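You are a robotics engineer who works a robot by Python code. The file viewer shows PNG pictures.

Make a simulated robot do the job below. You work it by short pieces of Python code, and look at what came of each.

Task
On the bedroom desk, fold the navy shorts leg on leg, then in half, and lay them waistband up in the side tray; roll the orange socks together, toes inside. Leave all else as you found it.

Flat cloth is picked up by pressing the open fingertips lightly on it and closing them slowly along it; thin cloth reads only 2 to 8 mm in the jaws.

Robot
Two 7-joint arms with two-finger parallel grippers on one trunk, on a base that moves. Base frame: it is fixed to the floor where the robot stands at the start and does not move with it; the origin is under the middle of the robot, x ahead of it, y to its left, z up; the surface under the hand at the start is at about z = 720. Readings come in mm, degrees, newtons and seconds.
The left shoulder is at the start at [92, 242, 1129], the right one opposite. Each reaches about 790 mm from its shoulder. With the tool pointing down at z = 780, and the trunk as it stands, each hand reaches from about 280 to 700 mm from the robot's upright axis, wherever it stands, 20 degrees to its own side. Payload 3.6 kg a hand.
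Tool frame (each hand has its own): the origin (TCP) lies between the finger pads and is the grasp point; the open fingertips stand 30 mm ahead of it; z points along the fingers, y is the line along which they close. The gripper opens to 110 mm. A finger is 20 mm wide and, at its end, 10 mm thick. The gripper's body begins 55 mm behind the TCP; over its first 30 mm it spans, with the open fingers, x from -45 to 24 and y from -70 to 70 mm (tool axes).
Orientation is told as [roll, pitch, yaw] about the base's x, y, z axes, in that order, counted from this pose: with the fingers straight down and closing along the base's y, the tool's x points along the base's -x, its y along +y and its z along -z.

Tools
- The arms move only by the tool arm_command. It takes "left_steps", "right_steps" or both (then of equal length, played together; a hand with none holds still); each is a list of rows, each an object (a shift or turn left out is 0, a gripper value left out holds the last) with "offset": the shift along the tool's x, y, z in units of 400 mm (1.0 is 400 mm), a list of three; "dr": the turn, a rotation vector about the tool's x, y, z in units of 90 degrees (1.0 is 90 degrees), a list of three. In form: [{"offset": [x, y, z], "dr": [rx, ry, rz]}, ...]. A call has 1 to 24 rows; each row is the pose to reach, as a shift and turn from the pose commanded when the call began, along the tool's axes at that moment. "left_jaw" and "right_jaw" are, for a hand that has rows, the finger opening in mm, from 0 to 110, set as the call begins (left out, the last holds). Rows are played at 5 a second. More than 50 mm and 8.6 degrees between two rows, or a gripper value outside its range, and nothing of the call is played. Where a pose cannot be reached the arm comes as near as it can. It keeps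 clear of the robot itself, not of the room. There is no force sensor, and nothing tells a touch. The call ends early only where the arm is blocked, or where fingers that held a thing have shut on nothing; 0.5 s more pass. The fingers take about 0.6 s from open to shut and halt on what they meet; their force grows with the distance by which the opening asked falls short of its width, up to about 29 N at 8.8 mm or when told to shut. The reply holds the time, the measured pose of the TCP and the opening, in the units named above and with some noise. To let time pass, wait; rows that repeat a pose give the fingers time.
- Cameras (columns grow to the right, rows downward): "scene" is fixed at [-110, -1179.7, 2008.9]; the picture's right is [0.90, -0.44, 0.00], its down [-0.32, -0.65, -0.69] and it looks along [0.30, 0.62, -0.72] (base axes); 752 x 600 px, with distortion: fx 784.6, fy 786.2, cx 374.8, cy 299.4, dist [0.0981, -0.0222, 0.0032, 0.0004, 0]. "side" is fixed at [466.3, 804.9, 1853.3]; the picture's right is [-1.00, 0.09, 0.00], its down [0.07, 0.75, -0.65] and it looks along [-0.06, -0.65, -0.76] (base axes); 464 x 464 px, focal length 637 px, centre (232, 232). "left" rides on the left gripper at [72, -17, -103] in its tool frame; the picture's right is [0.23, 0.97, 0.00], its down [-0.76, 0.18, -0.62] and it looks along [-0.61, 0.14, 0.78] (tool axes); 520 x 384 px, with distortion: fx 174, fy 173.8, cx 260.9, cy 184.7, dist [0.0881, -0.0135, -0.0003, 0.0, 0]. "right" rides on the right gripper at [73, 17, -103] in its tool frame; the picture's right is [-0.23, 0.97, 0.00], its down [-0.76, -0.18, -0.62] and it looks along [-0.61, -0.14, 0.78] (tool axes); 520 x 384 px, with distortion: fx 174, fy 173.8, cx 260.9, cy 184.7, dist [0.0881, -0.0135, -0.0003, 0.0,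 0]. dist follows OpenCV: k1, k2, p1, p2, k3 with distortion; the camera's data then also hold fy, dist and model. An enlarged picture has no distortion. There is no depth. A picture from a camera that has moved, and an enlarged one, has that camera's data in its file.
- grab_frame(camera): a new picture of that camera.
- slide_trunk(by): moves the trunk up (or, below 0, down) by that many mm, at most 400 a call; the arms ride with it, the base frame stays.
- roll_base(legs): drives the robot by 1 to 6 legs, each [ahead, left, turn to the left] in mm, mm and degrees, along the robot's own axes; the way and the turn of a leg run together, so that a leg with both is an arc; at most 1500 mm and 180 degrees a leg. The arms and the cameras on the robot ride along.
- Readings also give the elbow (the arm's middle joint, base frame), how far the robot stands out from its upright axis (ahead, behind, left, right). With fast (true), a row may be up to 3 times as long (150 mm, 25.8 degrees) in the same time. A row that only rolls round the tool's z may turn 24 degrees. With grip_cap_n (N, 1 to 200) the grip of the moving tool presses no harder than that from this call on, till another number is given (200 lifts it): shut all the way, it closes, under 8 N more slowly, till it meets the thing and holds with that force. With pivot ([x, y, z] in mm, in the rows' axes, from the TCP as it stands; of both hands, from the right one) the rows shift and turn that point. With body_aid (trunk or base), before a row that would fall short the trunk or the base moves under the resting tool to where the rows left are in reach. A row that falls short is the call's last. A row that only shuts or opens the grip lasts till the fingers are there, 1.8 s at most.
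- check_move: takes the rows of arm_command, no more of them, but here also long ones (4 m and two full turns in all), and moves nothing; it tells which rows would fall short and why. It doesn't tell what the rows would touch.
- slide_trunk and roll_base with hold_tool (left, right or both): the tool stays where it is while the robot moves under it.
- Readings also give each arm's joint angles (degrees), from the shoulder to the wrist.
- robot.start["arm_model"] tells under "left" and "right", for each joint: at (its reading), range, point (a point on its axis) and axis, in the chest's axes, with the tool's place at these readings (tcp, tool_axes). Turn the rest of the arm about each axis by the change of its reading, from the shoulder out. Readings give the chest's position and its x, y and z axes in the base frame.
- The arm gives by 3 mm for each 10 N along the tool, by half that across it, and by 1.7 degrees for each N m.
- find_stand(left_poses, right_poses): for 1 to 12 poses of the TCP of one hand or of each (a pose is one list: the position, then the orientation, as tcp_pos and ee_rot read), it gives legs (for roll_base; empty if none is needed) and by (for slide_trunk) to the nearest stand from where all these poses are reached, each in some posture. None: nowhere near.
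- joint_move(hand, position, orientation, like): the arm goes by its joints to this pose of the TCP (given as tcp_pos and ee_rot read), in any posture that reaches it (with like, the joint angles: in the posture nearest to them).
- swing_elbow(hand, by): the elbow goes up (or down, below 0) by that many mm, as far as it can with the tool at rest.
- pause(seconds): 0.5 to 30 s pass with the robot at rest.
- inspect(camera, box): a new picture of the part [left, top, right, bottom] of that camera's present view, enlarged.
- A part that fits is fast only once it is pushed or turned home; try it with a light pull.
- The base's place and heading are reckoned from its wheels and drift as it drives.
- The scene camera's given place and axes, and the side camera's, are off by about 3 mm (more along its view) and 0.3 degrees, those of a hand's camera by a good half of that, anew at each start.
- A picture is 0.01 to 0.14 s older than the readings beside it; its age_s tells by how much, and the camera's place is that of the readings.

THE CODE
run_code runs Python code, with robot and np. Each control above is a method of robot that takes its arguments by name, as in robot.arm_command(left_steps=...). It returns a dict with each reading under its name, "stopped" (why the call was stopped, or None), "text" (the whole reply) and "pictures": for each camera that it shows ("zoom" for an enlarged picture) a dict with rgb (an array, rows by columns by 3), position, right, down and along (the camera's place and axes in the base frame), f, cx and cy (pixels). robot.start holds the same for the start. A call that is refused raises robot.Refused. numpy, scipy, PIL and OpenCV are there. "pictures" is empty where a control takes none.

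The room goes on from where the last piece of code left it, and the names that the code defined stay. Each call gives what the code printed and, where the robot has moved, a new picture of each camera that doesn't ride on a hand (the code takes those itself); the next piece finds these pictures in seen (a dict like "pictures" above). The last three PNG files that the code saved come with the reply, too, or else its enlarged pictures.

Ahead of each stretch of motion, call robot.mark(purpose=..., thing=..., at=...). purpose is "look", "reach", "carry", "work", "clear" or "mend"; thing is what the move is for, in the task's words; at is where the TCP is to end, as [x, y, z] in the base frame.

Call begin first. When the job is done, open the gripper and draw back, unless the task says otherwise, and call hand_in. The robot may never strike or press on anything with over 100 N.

Request:
begin()

```text
The code runs in /workdir/runs/start0.
clock: 0.0
left_tcp_pos: [384.7, 140.7, 945.0]
left_ee_rot: [0.1, 0.1, -0.5]
left_gripper_width: 110.1
left_joint angles: [95.7, 41.2, -82.4, 129.4, 128.9, -118.0, 127.1]
left_elbow: [344.1, 425.9, 1107.8]
right_tcp_pos: [472.0, -286.1, 965.0]
right_ee_rot: [-0.5, -0.3, -0.2]
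right_gripper_width: 110.1
right_joint angles: [95.5, 59.2, -77.6, 112.5, 131.0, -121.3, 94.8]
right_elbow: [276.0, -495.0, 1116.0]
trunk travel left (down, up): [-246.0, 517.0]
robot x, y, heading: [-1.0, -1.1, -0.1]
stands out: [520.0, 270.0, 490.0, 560.0]
chest position: [72.5, -0.2, 1133.1]
chest axes: [[0.9797, 0.0, -0.2003], [0.0, 1.0, 0.0001], [0.2003, -0.0001, 0.9797]]
at 0 s; pictures: scene, side
```

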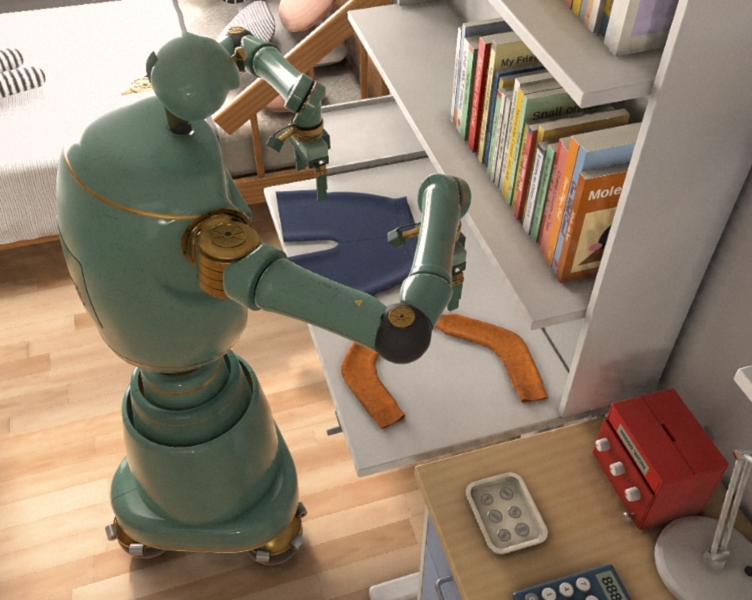

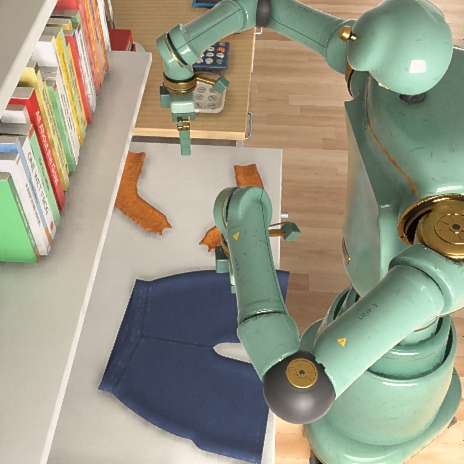

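```python
import json
from PIL import Image
print(robot.start.keys())
print(robot.start['text'][:3000])
print(robot.start['arm_model'])
P={}
for c in ['scene','side','left','right']:
    r=robot.grab_frame(camera=c)
    P[c]=r['pictures'][c]
    print(c,{k:v for k,v in P[c].items() if k!='rgb'})
Image.fromarray(P['left']['rgb']).resize((1040,768),Image.LANCZOS).save('l.png')
Image.fromarray(P['right']['rgb']).resize((1040,768),Image.LANCZOS).save('r.png')
```

```text
dict_keys(['stopped', 'text', 'clock', 'left_tcp_pos', 'left_ee_rot', 'left_gripper_width', 'left_joint angles', 'left_elbow', 'right_tcp_pos', 'right_ee_rot', 'right_gripper_width', 'right_joint angles', 'right_elbow', 'trunk travel left (down, up)', 'robot x, y, heading', 'stands out', 'chest position', 'chest axes', 'pictures', 'arm_model'])
clock: 0.0
left_tcp_pos: [384.7, 140.7, 945.0]
left_ee_rot: [0.1, 0.1, -0.5]
left_gripper_width: 110.1
left_joint angles: [95.7, 41.2, -82.4, 129.4, 128.9, -118.0, 127.1]
left_elbow: [344.1, 425.9, 1107.8]
right_tcp_pos: [472.0, -286.1, 965.0]
right_ee_rot: [-0.5, -0.3, -0.2]
right_gripper_width: 110.1
right_joint angles: [95.5, 59.2, -77.6, 112.5, 131.0, -121.3, 94.8]
right_elbow: [276.0, -495.0, 1116.0]
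trunk travel left (down, up): [-246.0, 517.0]
robot x, y, heading: [-1.0, -1.1, -0.1]
stands out: [520.0, 270.0, 490.0, 560.0]
chest position: [72.5, -0.2, 1133.1]
chest axes: [[0.9797, 0.0, -0.2003], [0.0, 1.0, 0.0001], [0.2003, -0.0001, 0.9797]]
{'left': {'at': [95.74, 41.24, -82.41, 129.36, 128.86, -117.95, 127.06], 'range': [[-66.0, 170.0], [-23.0, 147.0], [-147.0, 147.0], [2.0, 144.0], [-164.0, 164.0], [-164.0, 164.0], [-172.0, 172.0]], 'point': [[19.3, 173.7, 0.2], [19.3, 241.8, 0.2], [89.3, 303.5, 7.2], [271.3, 425.7, 29.5], [301.6, 335.1, 44.4], [305.1, 140.4, 64.9], [316.0, 140.5, 11.0]], 'axis': [[0.0, -1.0, 0.0001], [-0.1005, 0.0001, 0.9949], [-0.7482, -0.6592, -0.0755], [0.1863, -0.0994, -0.9775], [-0.0178, 0.9944, -0.1045], [-0.7725, 0.5265, 0.3551], [-0.1986, -0.0024, 0.9801]], 'slides': [False, False, False, False, False, False, False], 'tcp': [342.8, 140.9, -121.3], 'tool_axes': [[-0.9801, 0.0086, -0.1986], [0.0079, 1.0, 0.0041], [0.1986, 0.0024, -0.9801]]}, 'right': {'at': [95.51, 59.17, -77.61, 112.55, 130.99, -121.3, 94.8], 'range': [[-66.0, 170.0], [-23.0, 147.0], [-147.0, 147.0], [2.0, 144.0], [-164.0, 164.0], [-164.0, 164.0], [-172.0, 172.0]], 'point': [[19.3, -173.6, 0.2], [19.3, -241.6, 0.2], [67.0, -322.0, 4.8], [202.2, -495.0, 24.2], [276.3, -439.5, 52.2], [385.2, -284.5, 101.8], [396.6, -285.0, 48.0]], 'axis': [[0.0, -1.0, 0.0001], [0.0967, -0.0001, -0.9953], [0.5101, -0.8587, 0.0496], [-0.2778, -0.1099, 0.9543], [0.5562, 0.7916, 0.2531], [0.9479, 0.0654, -0.3117], [0.2065, -0.0084, -0.9784]], 'slides': [False, False, False, False, False, False, False], 'tcp': [424.5, -286.1, -84.1], 'tool_axes': [[-0.9784, 0.0032, -0.2066], [0.0049, 1.0, -0.0075], [0.2065, -0.0084, -0.9784]]}}
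scene {'position': array([ -110. , -1179.7,  2008.9]), 'right': array([ 0.8989, -0.4382,  0.    ]), 'down': array([-0.317 , -0.6503, -0.6904]), 'along': array([ 0.3025,  0.6206, -0.7234]), 'f': 784.6, 'cx': 374.8, 'cy': 299.4, 'fy': 786.2, 'dist': array([ 0.0981, -0.0222,  0.0032,  0.0004,  0.    ]), 'model': 'radial', 'age_s': 0.108}
side {'position': array([ 466.3,  804.9, 1853.3]), 'right': array([-0.9956,  0.0936,  0.    ]), 'down': array([ 0.0709,  0.7538, -0.6533]), 'along': array([-0.0611, -0.6504, -0.7571]), 'f': 637.4, 'cx': 232.0, 'cy': 232.0, 'age_s': 0.104}
left {'position': array([ 312.9,  124. , 1048.5]), 'right': array([-0.2194,  0.9757,  0.0031]), 'down': array([0.7637, 0.1698, 0.6229]), 'along': array([ 0.6072,  0.139 , -0.7823]), 'f': 174.0, 'cx': 260.9, 'cy': 184.7, 'fy': 173.8, 'dist': array([ 0.0881, -0.0135, -0.0003,  0.    ,  0.    ]), 'model': 'radial', 'age_s': 0.119}
right {'position': array([ 398.3, -267.3, 1068. ]), 'right': array([ 0.2298,  0.9733, -0.0063]), 'down': array([ 0.7569, -0.1746,  0.6298]), 'along': array([ 0.6118, -0.1495, -0.7767]), 'f': 174.0, 'cx': 260.9, 'cy': 184.7, 'fy': 173.8, 'dist': array([ 0.0881, -0.0135, -0.0003,  0.    ,  0.    ]), 'model': 'radial', 'age_s': 0.104}
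at 0 s; pictures: l.png, r.png
```

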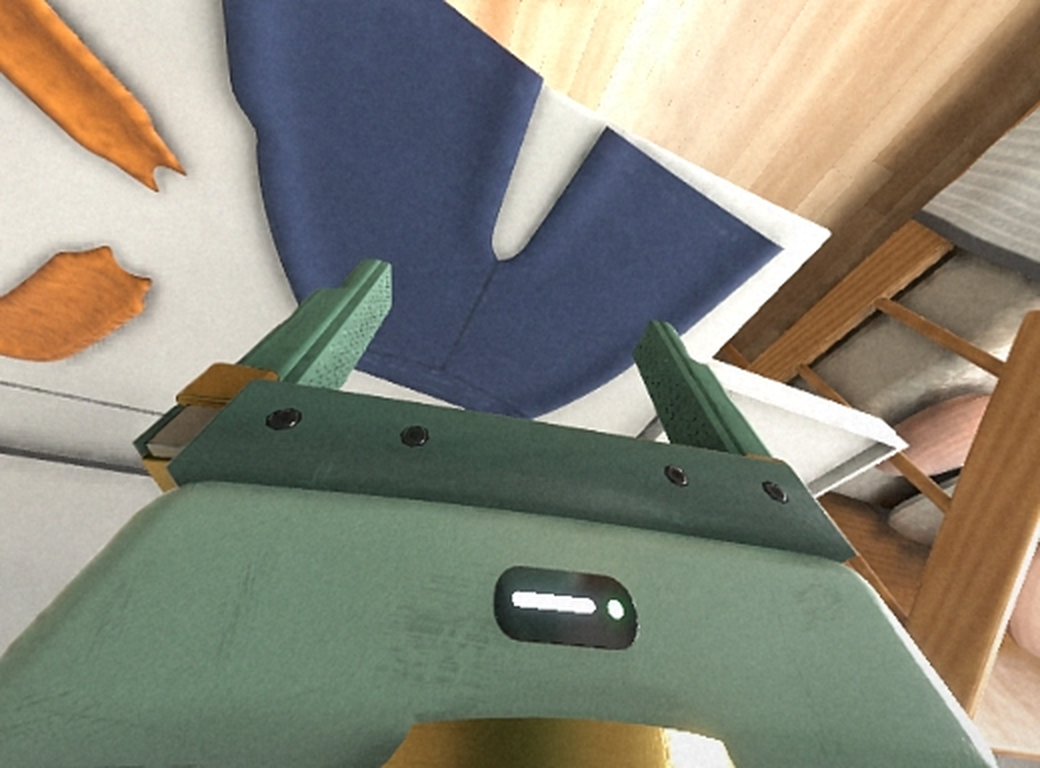

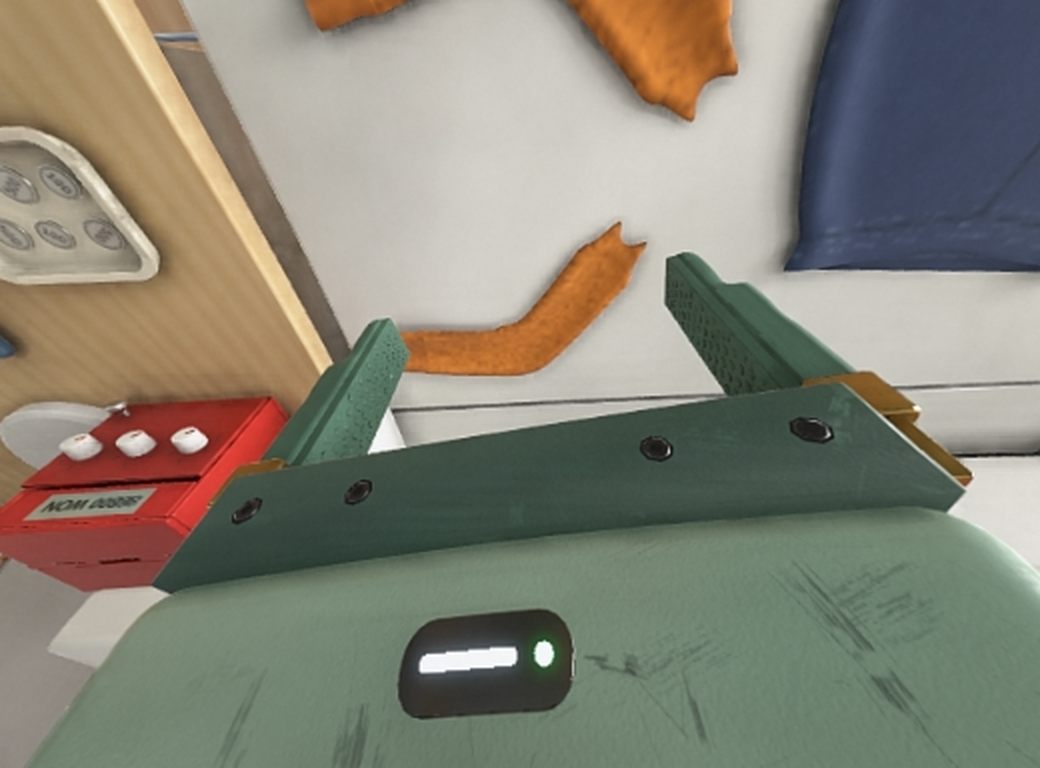

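```python
def zoom(cam,box,name=None):
    r=robot.inspect(camera=cam,box=box)
    z=r['pictures']['zoom']
    if name: Image.fromarray(z['rgb']).save(name)
    return z
z1=zoom('scene',[240,70,480,310],'z1.png')
z2=zoom('scene',[320,270,580,490],'z2.png')
z3=zoom('side',[60,240,310,464],'z3.png')
for z in (z1,z2,z3): print(z['rgb'].shape,{k:v for k,v in z.items() if k!='rgb'})
```

```text
(599, 752, 3) {'position': array([ -110. , -1179.7,  2008.9]), 'right': array([ 0.8989, -0.4382,  0.    ]), 'down': array([-0.317 , -0.6503, -0.6904]), 'along': array([ 0.3025,  0.6206, -0.7234]), 'f': 1972.3, 'cx': 412.9, 'cy': 572.3, 'age_s': 0.108}
(599, 752, 3) {'position': array([ -110. , -1179.7,  2008.9]), 'right': array([ 0.8989, -0.4382,  0.    ]), 'down': array([-0.317 , -0.6503, -0.6904]), 'along': array([ 0.3025,  0.6206, -0.7234]), 'f': 2155.9, 'cx': 171.2, 'cy': 80.7, 'age_s': 0.108}
(464, 464, 3) {'position': array([ 466.3,  804.9, 1853.3]), 'right': array([-0.9956,  0.0936,  0.    ]), 'down': array([ 0.0709,  0.7538, -0.6533]), 'along': array([-0.0611, -0.6504, -0.7571]), 'f': 1183.0, 'cx': 319.2, 'cy': 33.4, 'age_s': 0.104}
at 0 s; pictures: z1.png, z2.png, z3.png
```

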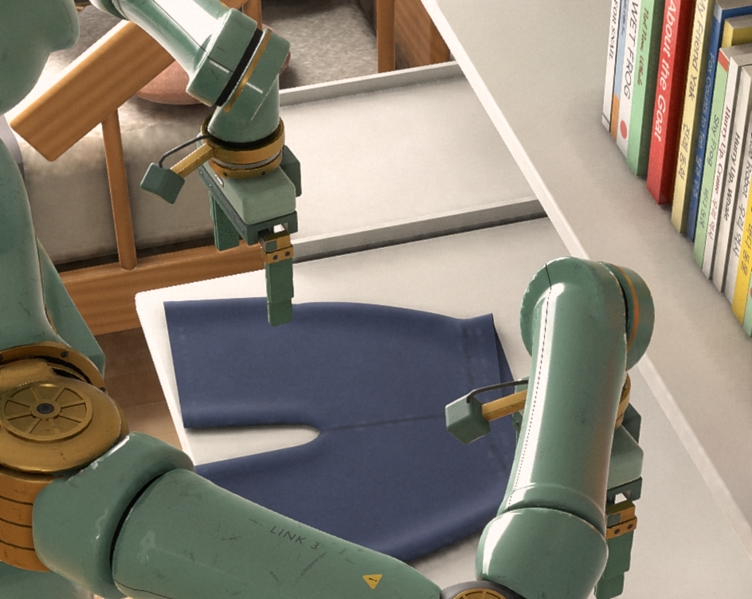

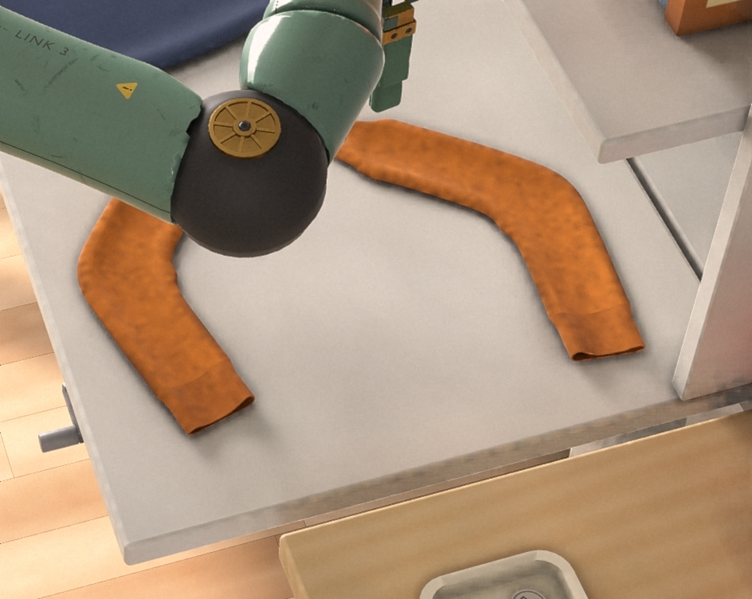

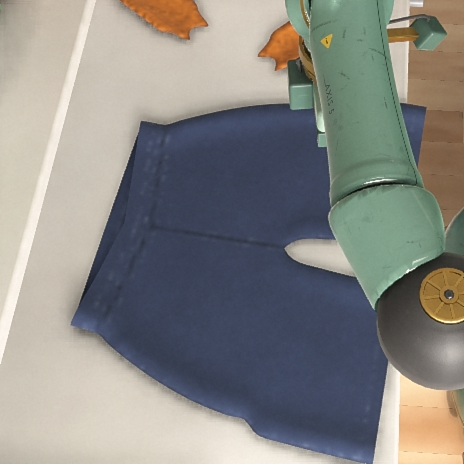

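```python
import cv2
from scipy.spatial.transform import Rotation as Rot
def KD(p):
    K=np.array([[p['f'],0,p['cx']],[0,p.get('fy',p['f']),p['cy']],[0,0,1.]])
    D=np.array(p.get('dist',np.zeros(5)),float)
    return K,D
def Rc(p): return np.array([p['right'],p['down'],p['along']],float)
def ray(p,uv):
    K,D=KD(p)
    n=cv2.undistortPoints(np.array([[uv]],float),K,D)[0,0]
    d=Rc(p).T@np.array([n[0],n[1],1]); return np.array(p['position'],float),d/np.linalg.norm(d)
def onz(p,uv,z=720):
    o,d=ray(p,uv); return o+d*(z-o[2])/d[2]
def proj(p,X):
    X=np.asarray(X,float); c=(X-p['position'])@Rc(p).T
    K,D=KD(p)
    x=c[...,0]/c[...,2]; y=c[...,1]/c[...,2]; r2=x*x+y*y
    k=1+D[0]*r2+D[1]*r2**2+D[4]*r2**3
    xd=x*k+2*D[2]*x*y+D[3]*(r2+2*x*x); yd=y*k+D[2]*(r2+2*y*y)+2*D[3]*x*y
    u=K[0,0]*xd+K[0,2]; v=K[1,1]*yd+K[1,2]
    bad=(c[...,2]<=0)|(r2>4.5)
    return np.stack([np.where(bad,-1e4,u),np.where(bad,-1e4,v)],-1)
def tri(*obs):
    A=np.zeros((3,3));b=np.zeros(3);rs=[]
    for p,uv in obs:
        o,d=ray(p,uv);M=np.eye(3)-np.outer(d,d);A+=M;b+=M@o;rs.append((o,M))
    X=np.linalg.solve(A,b); return X.round(1),[round(float(np.linalg.norm(M@(X-o))),1) for o,M in rs]
def ortho(p,xr,yr,z=720,s=1.0,grid=50,name=None):
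    # image: up=+x, left=+y
    xs=np.arange(xr[1],xr[0],-1/s); ys=np.arange(yr[1],yr[0],-1/s)
    X,Y=np.meshgrid(xs,ys,indexing='ij')
    uv=proj(p,np.stack([X,Y,np.full_like(X,z)],-1)).astype(np.float32)
    im=cv2.remap(np.ascontiguousarray(p['rgb']),uv[...,0],uv[...,1],cv2.INTER_CUBIC)
    if grid:
        ov=im.copy()
        for x in range(int(np.ceil(xr[0]/grid)*grid),int(xr[1])+1,grid):
            r=int(round((xr[1]-x)*s)); cv2.line(ov,(0,r),(im.shape[1],r),(0,255,255),1)
        for y in range(int(np.ceil(yr[0]/grid)*grid),int(yr[1])+1,grid):
            c=int(round((yr[1]-y)*s)); cv2.line(ov,(c,0),(c,im.shape[0]),(0,255,255),1)
        im=cv2.addWeighted(im,0.75,ov,0.25,0)
        for x in range(int(np.ceil(xr[0]/grid)*grid),int(xr[1])+1,grid):
            r=int(round((xr[1]-x)*s)); cv2.putText(im,str(x),(2,r-2),0,0.4,(255,0,0),1)
        for y in range(int(np.ceil(yr[0]/grid)*grid),int(yr[1])+1,grid):
            c=int(round((yr[1]-y)*s)); cv2.putText(im,str(y),(c+2,12),0,0.4,(255,0,0),1)
    if name: Image.fromarray(im).save(name)
    return im
ortho(P['scene'],(150,950),(-650,750),name='o1.png',s=1)
ortho(P['side'],(150,950),(-650,750),name='o2.png',s=1)
ortho(P['left'],(150,950),(-650,750),name='o3.png',s=1)
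print('waist L corner',tri((z1,(492,314)),(z3,(72,324))))
print('crotch',tri((z1,(319,434)),(z3,(285,250)),(P['left'],(253,130))))
print('hem L outer',tri((z1,(165,302)),(P['left'],(391,123.5))))
print('desk corner L',tri((z1,(136,294)),(P['left'],(415,117))))
print('hem L in',tri((z1,(184,428)),(P['left'],(304,63))))
```

```text
waist L corner (array([663.5, 212.5, 728.7]), [4.4, 4.4])
crotch (array([437.9, 138. , 715.6]), [7.2, 3.6, 3.8])
hem L outer (array([372.3, 384.1, 720.8]), [5.7, 5.7])
desk corner L (array([359.6, 443.7, 691.4]), [6.2, 6.2])
hem L in (array([319.3, 196.2, 719.4]), [5.4, 5.4])
at 0 s; pictures: o1.png, o2.png, o3.png
```

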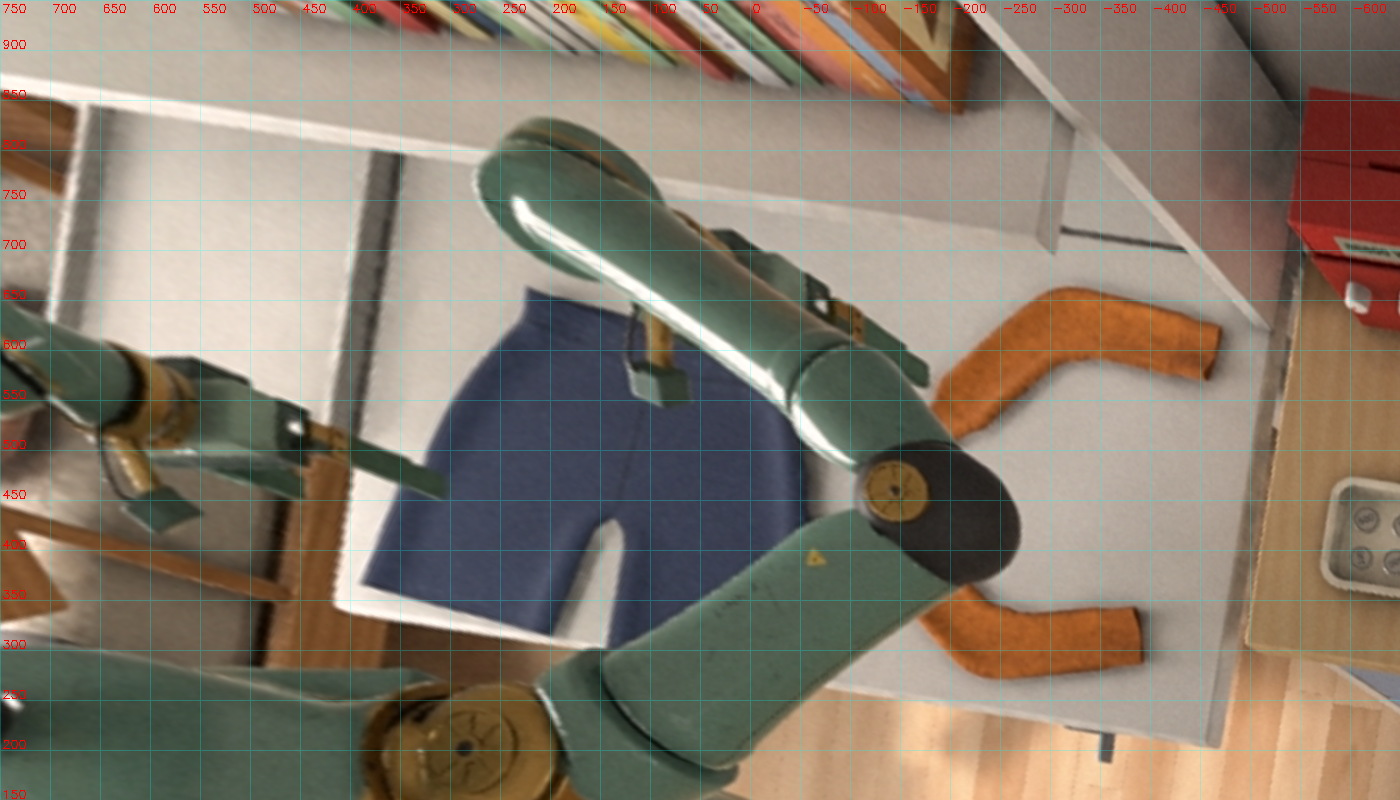

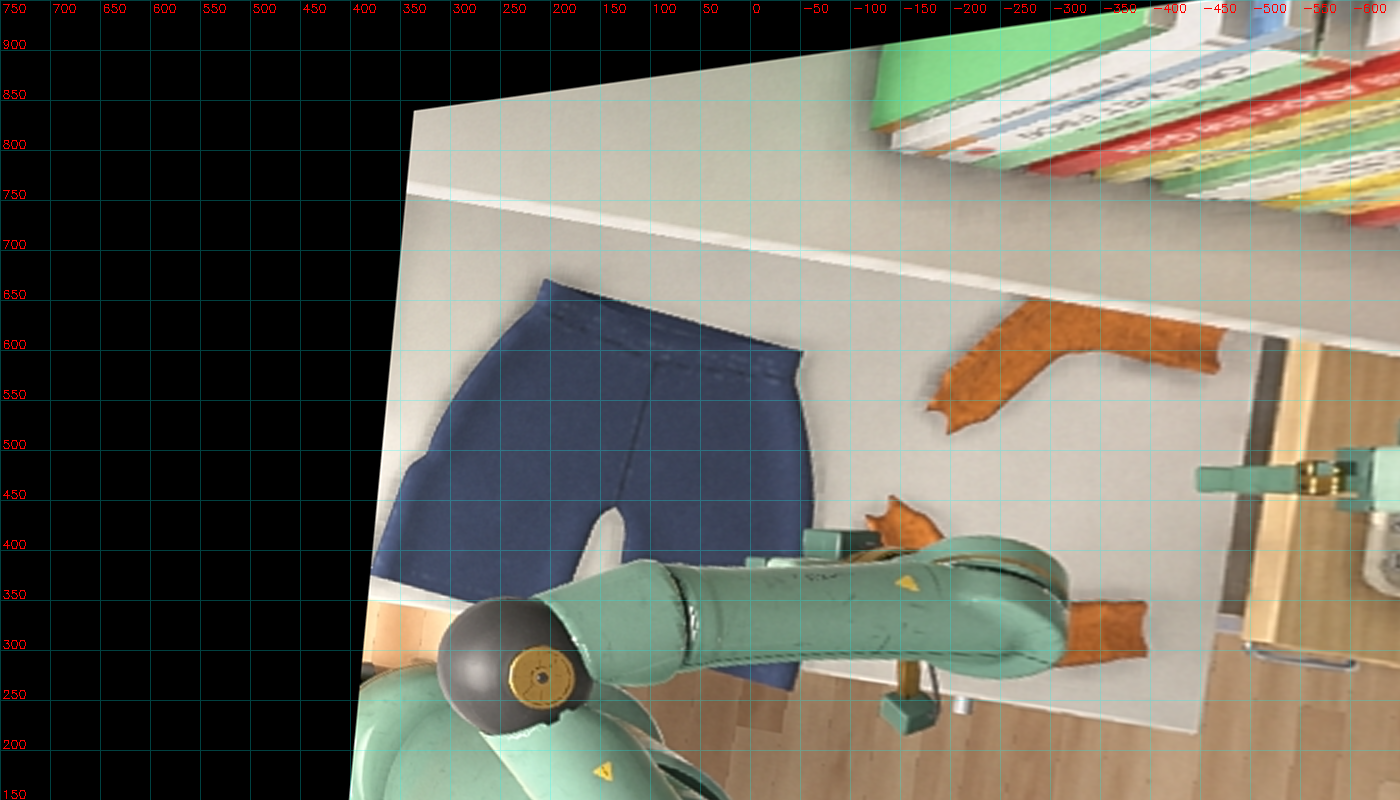

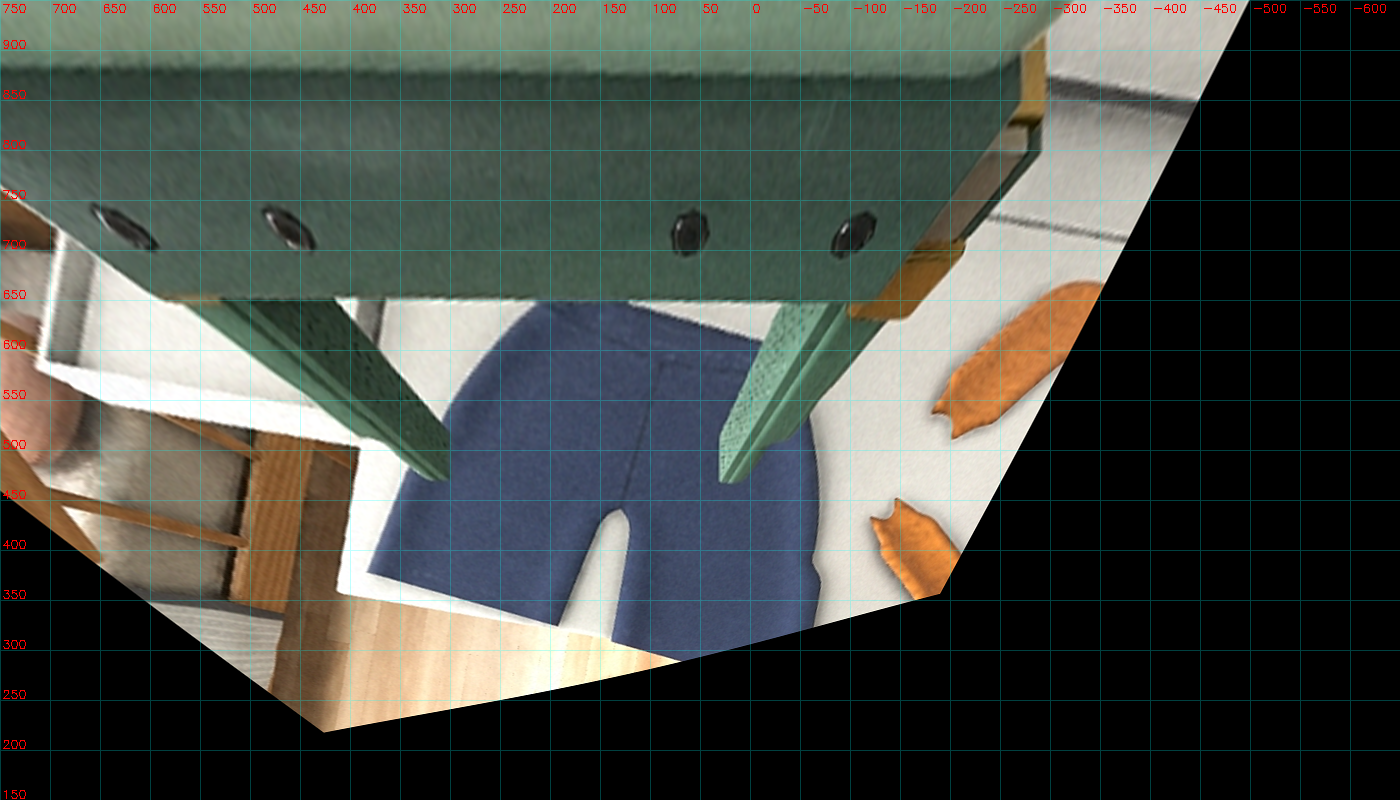

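```python
z4=zoom('scene',[300,0,460,190],'z4.png')
z5=zoom('left',[320,130,480,270],'z5.png')
z6=zoom('side',[100,30,300,270],'z6.png')
for z in (z4,z5,z6): print(z['rgb'].shape,{k:v for k,v in z.items() if k!='rgb'})
```

```text
(599, 752, 3) {'position': array([ -110. , -1179.7,  2008.9]), 'right': array([ 0.8989, -0.4382,  0.    ]), 'down': array([-0.317 , -0.6503, -0.6904]), 'along': array([ 0.3025,  0.6206, -0.7234]), 'f': 2515.0, 'cx': 359.3, 'cy': 948.3, 'age_s': 0.108}
(385, 520, 3) {'position': array([ 312.9,  124. , 1048.5]), 'right': array([-0.2194,  0.9757,  0.0031]), 'down': array([0.7637, 0.1698, 0.6229]), 'along': array([ 0.6072,  0.139 , -0.7823]), 'f': 489.4, 'cx': -102.8, 'cy': 151.3, 'age_s': 0.119}
(464, 464, 3) {'position': array([ 466.3,  804.9, 1853.3]), 'right': array([-0.9956,  0.0936,  0.    ]), 'down': array([ 0.0709,  0.7538, -0.6533]), 'along': array([-0.0611, -0.6504, -0.7571]), 'f': 1232.3, 'cx': 293.9, 'cy': 390.5, 'age_s': 0.104}
at 0 s; pictures: z4.png, z5.png, z6.png
```

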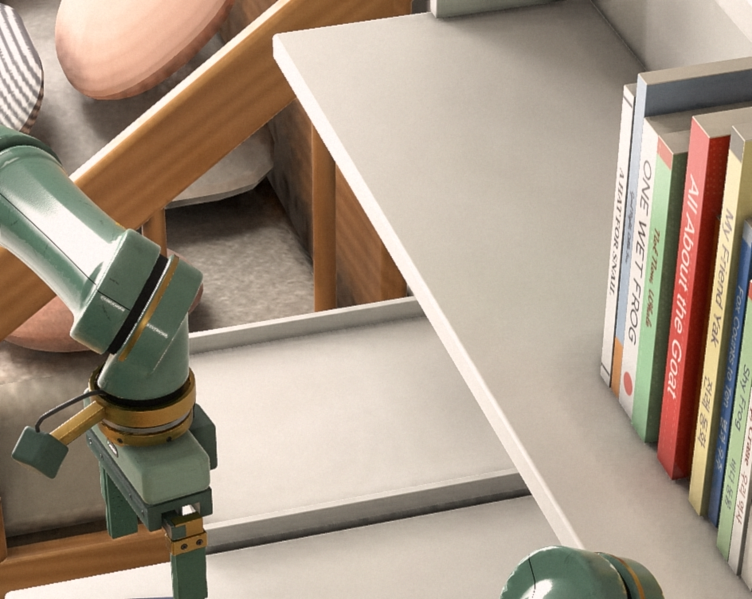

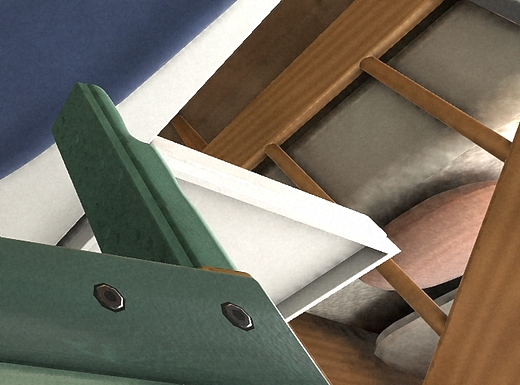

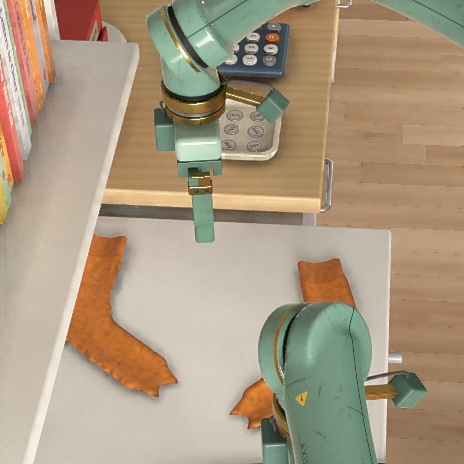

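```python
print('shelf corner R',tri((z2,(603,139)),(z6,(139,42))))
print('desk corner R',tri((z2,(125,546)),(z6,(390,229))))
print('cuff near',tri((z2,(190,434)),(z6,(340,259))),tri((z2,(254,399)),(z6,(299,262))))
print('cuff far',tri((z2,(572,359)),(z6,(127,237))))
def plane(p,a,b):
    o,d1=ray(p,a);_,d2=ray(p,b);n=np.cross(d1,d2);return o,n/np.linalg.norm(n)
def hit(p,uv,pl):
    o,d=ray(p,uv);return (o+d*((pl[0]-o)@pl[1])/(d@pl[1])).round(1)
pl=plane(z4,(188,333),(410,296))
print('tray left rim top',hit(z5,(400,251),pl),hit(z5,(290,321),pl))
pl=plane(z4,(190,354),(424,316))
print('tray left floor edge',hit(z5,(364,246),pl),hit(z5,(274,305),pl))
for z in (700,720,740,760):
    print(z,'right rim',onz(z4,(207,528),z).round(),onz(z4,(516,471),z).round(), 'left cam', onz(z5,(152,143),z).round(),onz(z5,(400,251),z).round())
for uv in [(275,35),(560,545)]:
    for z in (1000,1050): print(onz(z4,uv,z).round())
ortho(P['right'],(150,950),(-650,350),name='o3.png',s=1)
```

```text
shelf corner R (array([ 530.1, -485.3, 1009. ]), [1.2, 1.2])
desk corner R (array([ 212.1, -453.3,  713.5]), [3.1, 3.1])
cuff near (array([ 290. , -393.8,  719.8]), [1.8, 1.8]) (array([ 344.8, -389.1,  723.2]), [2.6, 2.6])
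cuff far (array([ 571.9, -459.4,  722.9]), [3.2, 3.2])
tray left rim top [569.1 684.8 737.5] [694.7 662.2 739.2]
tray left floor edge [589.2 682.2 714.9] [703.2 667.1 712.2]
700 right rim [538. 447. 700.] [815. 404. 700.] left cam [524. 408. 700.] [600. 752. 700.]
720 right rim [528. 422. 720.] [801. 380. 720.] left cam [512. 391. 720.] [584. 716. 720.]
740 right rim [518. 398. 740.] [787. 356. 740.] left cam [500. 375. 740.] [567. 680. 740.]
760 right rim [508. 373. 760.] [773. 331. 760.] left cam [488. 359. 760.] [551. 644. 760.]
[ 717.  680. 1000.]
[ 676.  588. 1050.]
[ 590.  -44. 1000.]
[ 555. -100. 1050.]
at 0 s; pictures: o3.png
```

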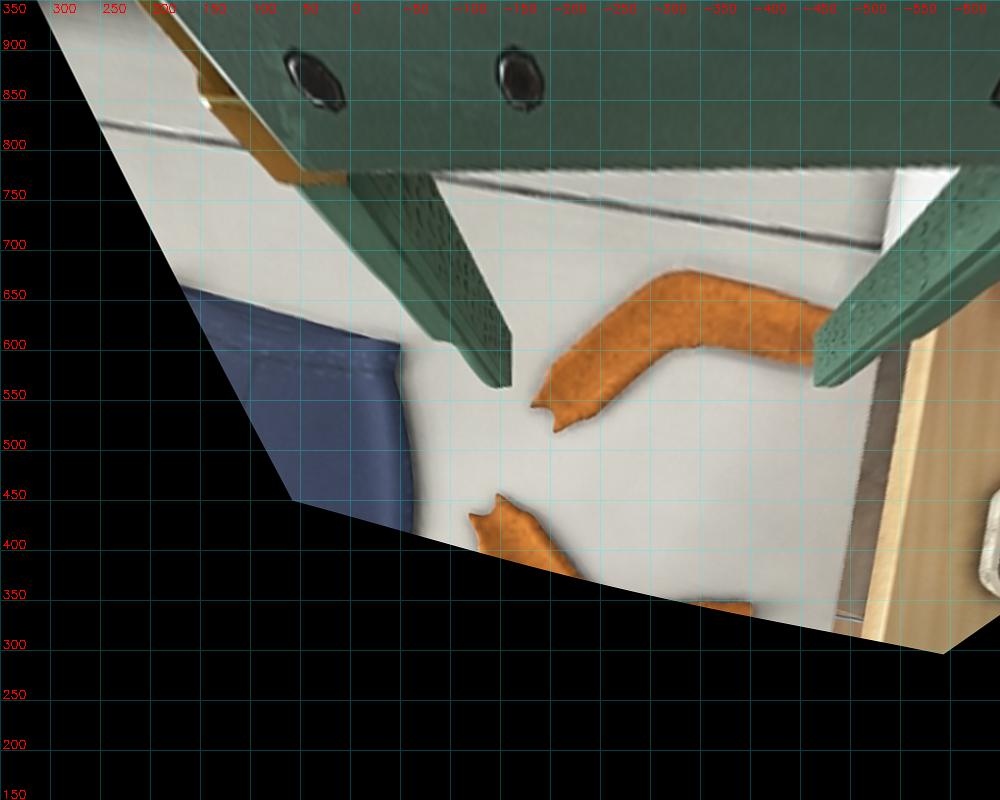

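```python
from scipy.spatial.transform import Slerp
from scipy.interpolate import CubicSpline, PchipInterpolator
R0=np.diag([-1.,1,-1])
def Rrpy(rpy): return Rot.from_euler('xyz',rpy,degrees=True).as_matrix()@R0
def rpy(R): return Rot.from_matrix(R@R0.T).as_euler('xyz',degrees=True)
def Rax(ax,deg):
    ax=np.asarray(ax,float); return Rot.from_rotvec(ax/np.linalg.norm(ax)*np.radians(deg)).as_matrix()
AM=robot.start['arm_model']
def fk(hand,q,st):
    m=AM[hand]; T=np.eye(4); pts=[]
    for i in range(7):
        p=np.array(m['point'][i]); pts.append((T@np.r_[p,1])[:3])
        R=Rax(m['axis'][i],q[i]-m['at'][i]); Ti=np.eye(4);Ti[:3,:3]=R;Ti[:3,3]=p-R@p; T=T@Ti
    tcp=(T@np.r_[m['tcp'],1])[:3]; Rt=T[:3,:3]@np.array(m['tool_axes']).T
    C=np.array(st['chest axes']).T; c=np.array(st['chest position'])
    return np.array([c+C@p for p in pts]), c+C@tcp, C@Rt
S=robot.start
for h in ('left','right'):
    pts,t,R=fk(h,S[h+'_joint angles'],S); print(pts.round(),t.round(1),rpy(R).round(1))
# shorts frame from side camera
pts={'wR':(141,122),'wL':(72,324),'crotch':(285,250),'hemRo':(426,107),'hemLo':(373,463),'seamtop':(152,227)}
for k,v in pts.items(): print(k,onz(z3,v,722).round(1))
for k,v in {'hemLo':(391,123.5),'hemLi':(304,63),'hemRi':(271,39),'crotch':(253,130),'deskL':(415,117)}.items(): print(k,onz(P['left'],v,721).round(1))
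O=np.array([315.,166,0]); th=np.radians(-15.0); U=np.array([np.cos(th),np.sin(th),0]); V=np.array([-np.sin(th),np.cos(th),0]); Z=np.array([0,0,1.])
def sh(u,v,z): return O+u*U+v*V+z*Z
def ori(yaw,fwd=0,side=0):
    # fwd: fingers point ahead; side: fingers point to the left
    return Rax(Z,yaw)@Rax([1,0,0],side)@Rax([0,1,0],-fwd)@R0
def pose(tip,R): return list(np.r_[tip-30*R[:,2],rpy(R)].round(1))
LP=[pose(sh(55,-200,720),ori(-15)),pose(sh(55,0,900),ori(-15)),pose(sh(55,205,740),ori(-15,0,-35))]
RP=[pose(sh(290,-130,720),ori(-15,25)),pose(sh(290,0,840),ori(-15,30)),pose(sh(290,130,740),ori(-15,30,-35))]
print(LP,RP)
r=robot.find_stand(left_poses=LP,right_poses=RP); print(r)
```

```text
[[  91.  173. 1129.]
 [  91.  242. 1129.]
 [ 161.  303. 1122.]
 [ 344.  425. 1108.]
 [ 377.  335. 1116.]
 [ 384.  140. 1135.]
 [ 384.  140. 1080.]] [383.6 140.6 945.5] [ 0.2  0.1 -0.6]
[[  91. -174. 1129.]
 [  91. -242. 1129.]
 [ 139. -322. 1124.]
 [ 275. -495. 1116.]
 [ 354. -440. 1129.]
 [ 470. -285. 1156.]
 [ 471. -286. 1101.]] [ 471.6 -286.6  965.6] [-0.5 -0.4 -0.3]
wR [598.5 -48.5 722. ]
wL [668.9 207.2 722. ]
crotch [441.3 140.2 722. ]
hemRo [258.4 -39.  722. ]
hemLo [374.6 381.2 722. ]
seamtop [585.7  97.5 722. ]
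hemLo [377.4 381.3 721. ]
hemLi [324.3 194.1 721. ]
hemRi [309.4 138.7 721. ]
crotch [439.9 138.1 721. ]
deskL [360.1 413.  721. ]
[[np.float64(316.4), np.float64(-41.4), np.float64(750.0), np.float64(0.0), np.float64(0.0), np.float64(-15.0)], [np.float64(368.1), np.float64(151.8), np.float64(930.0), np.float64(0.0), np.float64(0.0), np.float64(-15.0)], [np.float64(425.6), np.float64(366.4), np.float64(764.6), np.float64(-35.0), np.float64(0.0), np.float64(-15.0)]] [[np.float64(549.2), np.float64(-31.3), np.float64(747.2), np.float64(0.0), np.float64(-25.0), np.float64(-15.0)], [np.float64(580.6), np.float64(94.8), np.float64(866.0), np.float64(-0.0), np.float64(-30.0), np.float64(-15.0)], [np.float64(618.1), np.float64(234.8), np.float64(761.3), np.float64(-39.0), np.float64(-24.2), np.float64(3.3)]]
{'stopped': None, 'text': 'legs: None\nby: None', 'legs': None, 'by': None, 'pictures': {}}
at 0 s; pictures: scene, side
```

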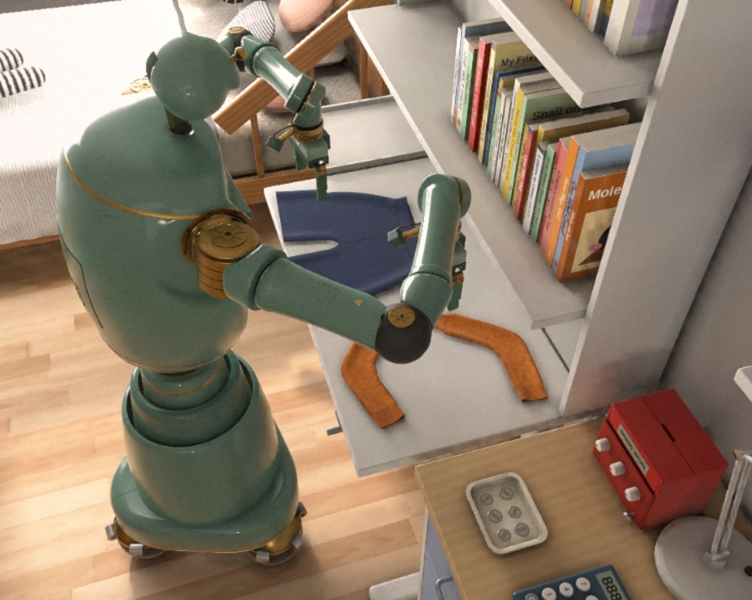

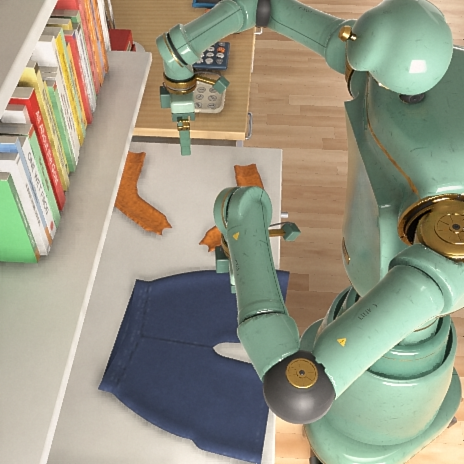

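```python
def pose(tip,R): return [float(x) for x in np.r_[tip-30*R[:,2],rpy(R)].round(1)]
def fs(LP=None,RP=None):
    kw={}
    if LP: kw['left_poses']=LP
    if RP: kw['right_poses']=RP
    r=robot.find_stand(**kw); return r['legs'],r['by']
for side in (0,-15,-30):
  for fw in (25,35,45):
    LP=[pose(sh(55,-200,720),ori(-15)),pose(sh(55,0,900),ori(-15)),pose(sh(55,205,740),ori(-15,0,side))]
    RP=[pose(sh(290,-130,720),ori(-15,fw)),pose(sh(290,0,840),ori(-15,fw)),pose(sh(290,130,740),ori(-15,fw,side))]
    print(side,fw,fs(LP,RP),'L',fs(LP,None),'R',fs(None,RP))
```

```text
0 25 ([[0.0, 150.0, 0.0]], -100.0) L ([], 0.0) R ([[150.0, 225.0, 0.0]], 0.0)
0 35 ([[0.0, 150.0, 0.0]], -100.0) L ([], 0.0) R ([[75.0, 225.0, 0.0]], 0.0)
0 45 ([[-75.0, 150.0, 0.0]], -200.0) L ([], 0.0) R ([[150.0, 150.0, 0.0]], 0.0)
-15 25 (None, None) L ([], 0.0) R ([[75.0, 225.0, 0.0]], -100.0)
-15 35 ([[0.0, 150.0, 0.0]], -100.0) L ([], 0.0) R ([[75.0, 300.0, 0.0]], 0.0)
-15 45 ([[-75.0, 150.0, 0.0]], -200.0) L ([], 0.0) R ([[150.0, 225.0, 0.0]], 0.0)
-30 25 (None, None) L ([], 0.0) R ([[75.0, 300.0, 0.0]], -100.0)
-30 35 (None, None) L ([], 0.0) R ([[75.0, 300.0, 0.0]], -100.0)
-30 45 (None, None) L ([], 0.0) R ([[150.0, 300.0, 0.0]], 0.0)
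at 0 s; pictures: scene, side
```

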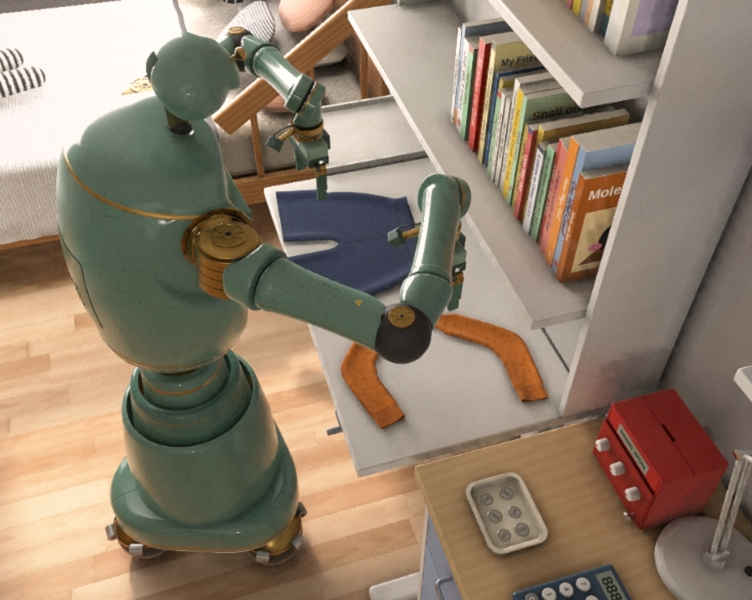

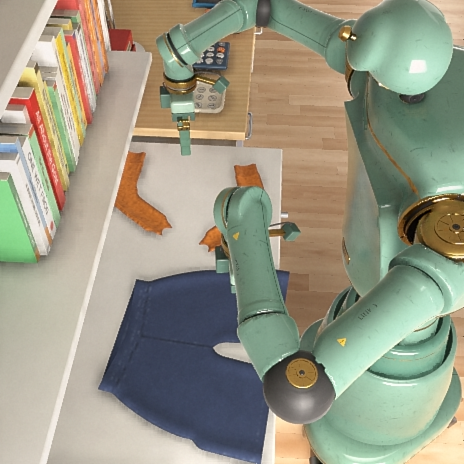

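```python
def rotpose(p,head,c=(0,0)):
    Rz=Rax(Z,-head); pos=Rz@(np.array(p[:3])-np.r_[c,0]); return [float(x) for x in np.r_[pos,rpy(Rz@Rrpy(p[3:]))].round(1)]
for head in (0,8,15,22):
  for side,fw in ((-15,20),(-25,20),(-25,30)):
    LP=[pose(sh(50,-200,720),ori(-15)),pose(sh(50,0,900),ori(-15)),pose(sh(50,205,740),ori(-15,0,side))]
    RP=[pose(sh(285,-130,720),ori(-15,fw)),pose(sh(285,0,840),ori(-15,fw)),pose(sh(285,130,740),ori(-15,fw,side))]
    l,b=fs([rotpose(p,head,(0,150)) for p in LP],[rotpose(p,head,(0,150)) for p in RP])
    print(head,side,fw,l,b)
```

```text
0 -15 20 None None
0 -25 20 None None
0 -25 30 None None
8 -15 20 None None
8 -25 20 None None
8 -25 30 None None
15 -15 20 [[0.0, -225.0, 0.0], [0.0, 0.0, 30.0]] 0.0
15 -25 20 None None
15 -25 30 None None
22 -15 20 None None
22 -25 20 None None
22 -25 30 None None
at 0 s; pictures: scene, side
```

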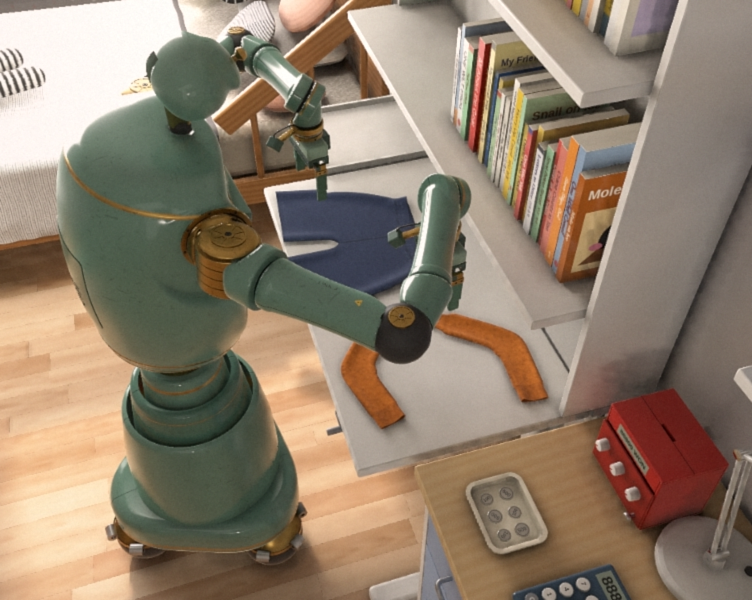

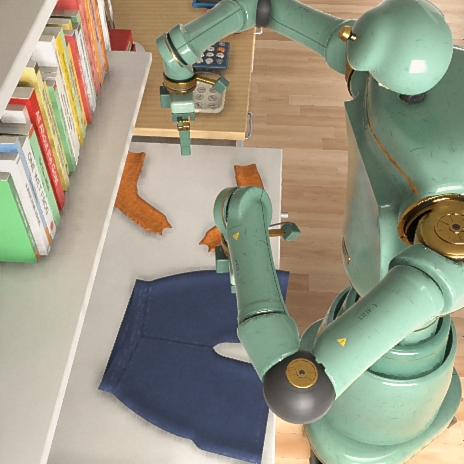

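```python
CMD={h:(np.array(S[h+'_tcp_pos'],float),Rrpy([0,0,0])) for h in ('left','right')}
LAST=S
def TP(tip,R): return (np.asarray(tip,float)-30*R[:,2],R)   # pose from fingertip point
def tip(h): p,R=CMD[h]; return p+30*R[:,2]
def curve(keys):
    pos=np.array([k[0] for k in keys]); rots=Rot.from_matrix(np.array([k[1] for k in keys]))
    d=[max(np.linalg.norm(pos[i+1]-pos[i])/50,np.degrees((rots[i].inv()*rots[i+1]).magnitude())/8.6,1e-3) for i in range(len(keys)-1)]
    return pos,rots,np.array(d)
def make(paths,n=None,speed=0.7,ease=True):
    # paths: hand -> list of key poses (same count for both hands)
    cs={h:curve([CMD[h]]+list(k)) for h,k in paths.items()}
    d=np.max([c[2] for c in cs.values()],axis=0); t=np.r_[0,np.cumsum(d)]; T=t[-1]
    if n is None: n=int(min(24,max(2,np.ceil(T/speed*(1.25 if ease else 1)))))
    x=np.arange(1,n+1)/n
    s=(0.55*x+0.45*(3*x**2-2*x**3)) if ease else x
    out={}
    for h,(pos,rots,_) in cs.items():
        pp=PchipInterpolator(t,pos)(s*T) if len(t)>2 else pos[0]+s[:,None]*(pos[1]-pos[0])
        rr=Slerp(t,rots)(np.clip(s*T,0,T)).as_matrix()
        out[h]=list(zip(pp,rr))
    return out
def rows(h,poses):
    p0,Rr=CMD[h]
    return [{'offset':[float(x) for x in Rr.T@(p-p0)/400],'dr':[float(x) for x in Rot.from_matrix(Rr.T@R).as_rotvec()/(np.pi/2)]} for p,R in poses]
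def chk(tr,**kw):
    r=robot.check_move(**{h+'_steps':rows(h,p) for h,p in tr.items()},**kw); print(r['text']); return r
def shelf_d(p): # distance in front of the shelf edge
    return -((p[0]-530)*0.988-(p[1]+485)*0.156)
def report(r,hs=('left','right')):
    global LAST
    LAST=r
    if r['stopped']: print('STOPPED',r['stopped'])
    for h in hs:
        p=np.array(r[h+'_tcp_pos']);R=Rrpy(r[h+'_ee_rot'])
        print(h,'tcp',p,'rot',r[h+'_ee_rot'],'tip',(p+30*R[:,2]).round(1),'err',(p-CMD[h][0]).round(1),np.degrees(Rot.from_matrix(R@CMD[h][1].T).as_rotvec()).round(1),'w',r[h+'_gripper_width'],'elb',r[h+'_elbow'],'q',r[h+'_joint angles'])
    print('t',r['clock'],'base',r['robot x, y, heading'],'chest',r['chest position'])
def play(tr,**kw):
    r=robot.arm_command(**{h+'_steps':rows(h,p) for h,p in tr.items()},**kw)
    for h,p in tr.items(): CMD[h]=p[-1]
    report(r,tuple(tr)); 
    extra=[l for l in r['text'].split('\n') if not any(l.startswith(k) for k in ('clock','left_','right_','trunk travel','robot x','stands out','chest'))]
    if extra: print(extra)
    return r
def L3(p): return [float(round(x,1)) for x in p]
for uv in [(371,590),(420,578)]: print('foot',onz(P['scene'],uv,40).round())
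for uv in [(135,545),(270,555),(300,520)]: print('wheel',onz(P['scene'],uv,50).round())
for uv in [(5,247),(255,205),(215,125),(228,133)]: print('bed',[onz(P['scene'],uv,z).round() for z in (0,300,600)])
RL=ori(-15); RR=ori(-15,20)
gL=sh(55,-192,720); gR=sh(283,-131,720)
tr=make({'left':[TP(gL+[10,30,120],ori(-12)),TP(gL+[0,0,40],RL)],'right':[TP(gR+[-20,-50,130],ori(-12,17)),TP(gR+[0,0,40],RR)]})
print(len(tr['left']),gL,gR)
r=chk(tr); print(r.keys())
```

```text
foot [ 259. -400.   40.]
foot [ 386. -427.   40.]
wheel [-245.  -21.   50.]
wheel [  61. -205.   50.]
wheel [ 168. -149.   50.]
bed [array([-383., 1388.,    0.]), array([-342., 1004.,  300.]), array([-302.,  621.,  600.])]
bed [array([ 528., 1220.,    0.]), array([433., 862., 300.]), array([338., 503., 600.])]
bed [array([ 560., 1820.,    0.]), array([ 460., 1372.,  300.]), array([360., 924., 600.])]
bed [array([ 592., 1737.,    0.]), array([ 487., 1301.,  300.]), array([383., 866., 600.])]
12 [318.43266379 -33.69280613 720.        ] [554.45171393 -33.78207301 720.        ]
every row is in reach
dict_keys(['stopped', 'text', 'every row is in reach', 'pictures'])
at 0 s; pictures: scene, side
```

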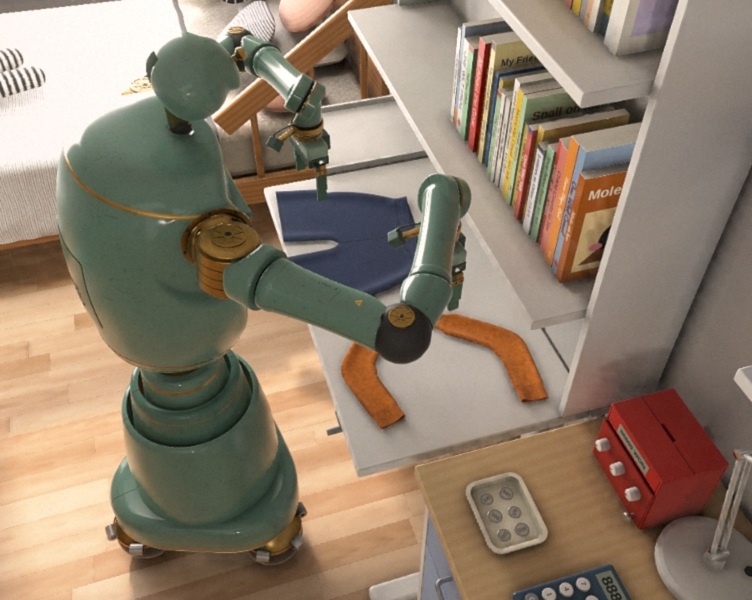

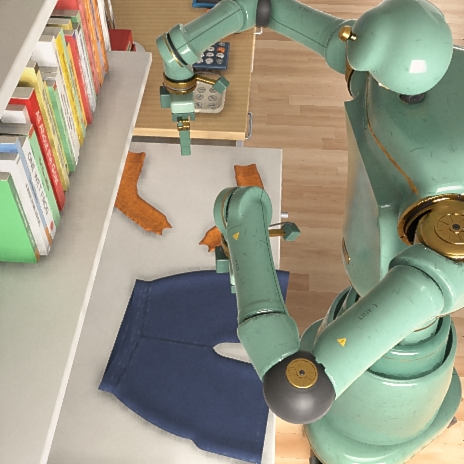

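```python
robot.mark(purpose='reach',thing='navy shorts',at=L3(gL+[0,0,30]))
r=play(tr,left_jaw=60,right_jaw=60)
def hands(name='h.png',hs=('left','right'),sc=1.5):
    ims=[]
    for c in hs:
        P[c]=robot.grab_frame(camera=c)['pictures'][c]
        ims.append(cv2.resize(P[c]['rgb'],None,fx=sc,fy=sc,interpolation=cv2.INTER_CUBIC))
    Image.fromarray(np.hstack(ims)).save(name)
P0=dict(P)
hands()
a=ortho(P['left'],(230,480),(-200,150),s=2);b=ortho(P['right'],(430,680),(-200,150),s=2)
Image.fromarray(np.hstack([a,b])).save('o.png')
```

```text
left tcp [316.4 -32.9 789.9] rot [0.2, 0.1, -15.3] tip [316.4 -32.8 759.9] err [-2.   0.8 -0.1] [ 0.2  0.  -0.3] w 59.5 elb [368.0, 251.1, 983.0] q [74.2, 7.0, -95.5, 111.8, 98.7, -112.8, 127.2]
right tcp [546.4 -32.6 787.1] rot [-0.4, -20.2, -14.8] tip [556.4 -35.4 758.9] err [ 1.9 -1.5 -1.1] [-0.4 -0.1  0.1] w 59.8 elb [377.0, -280.9, 1007.1] q [78.2, 12.6, -89.2, 85.4, 78.8, -101.7, 122.3]
t 3.0 base [-1.0, -1.1, -0.1] chest [72.4, -0.1, 1133.2]
["left joints allow a turn about the tool's z of: [310.0, -40.0]", "right joints allow a turn about the tool's z of: [50.0, -290.0]"]
at 3 s; pictures: scene, side, h.png, o.png
```

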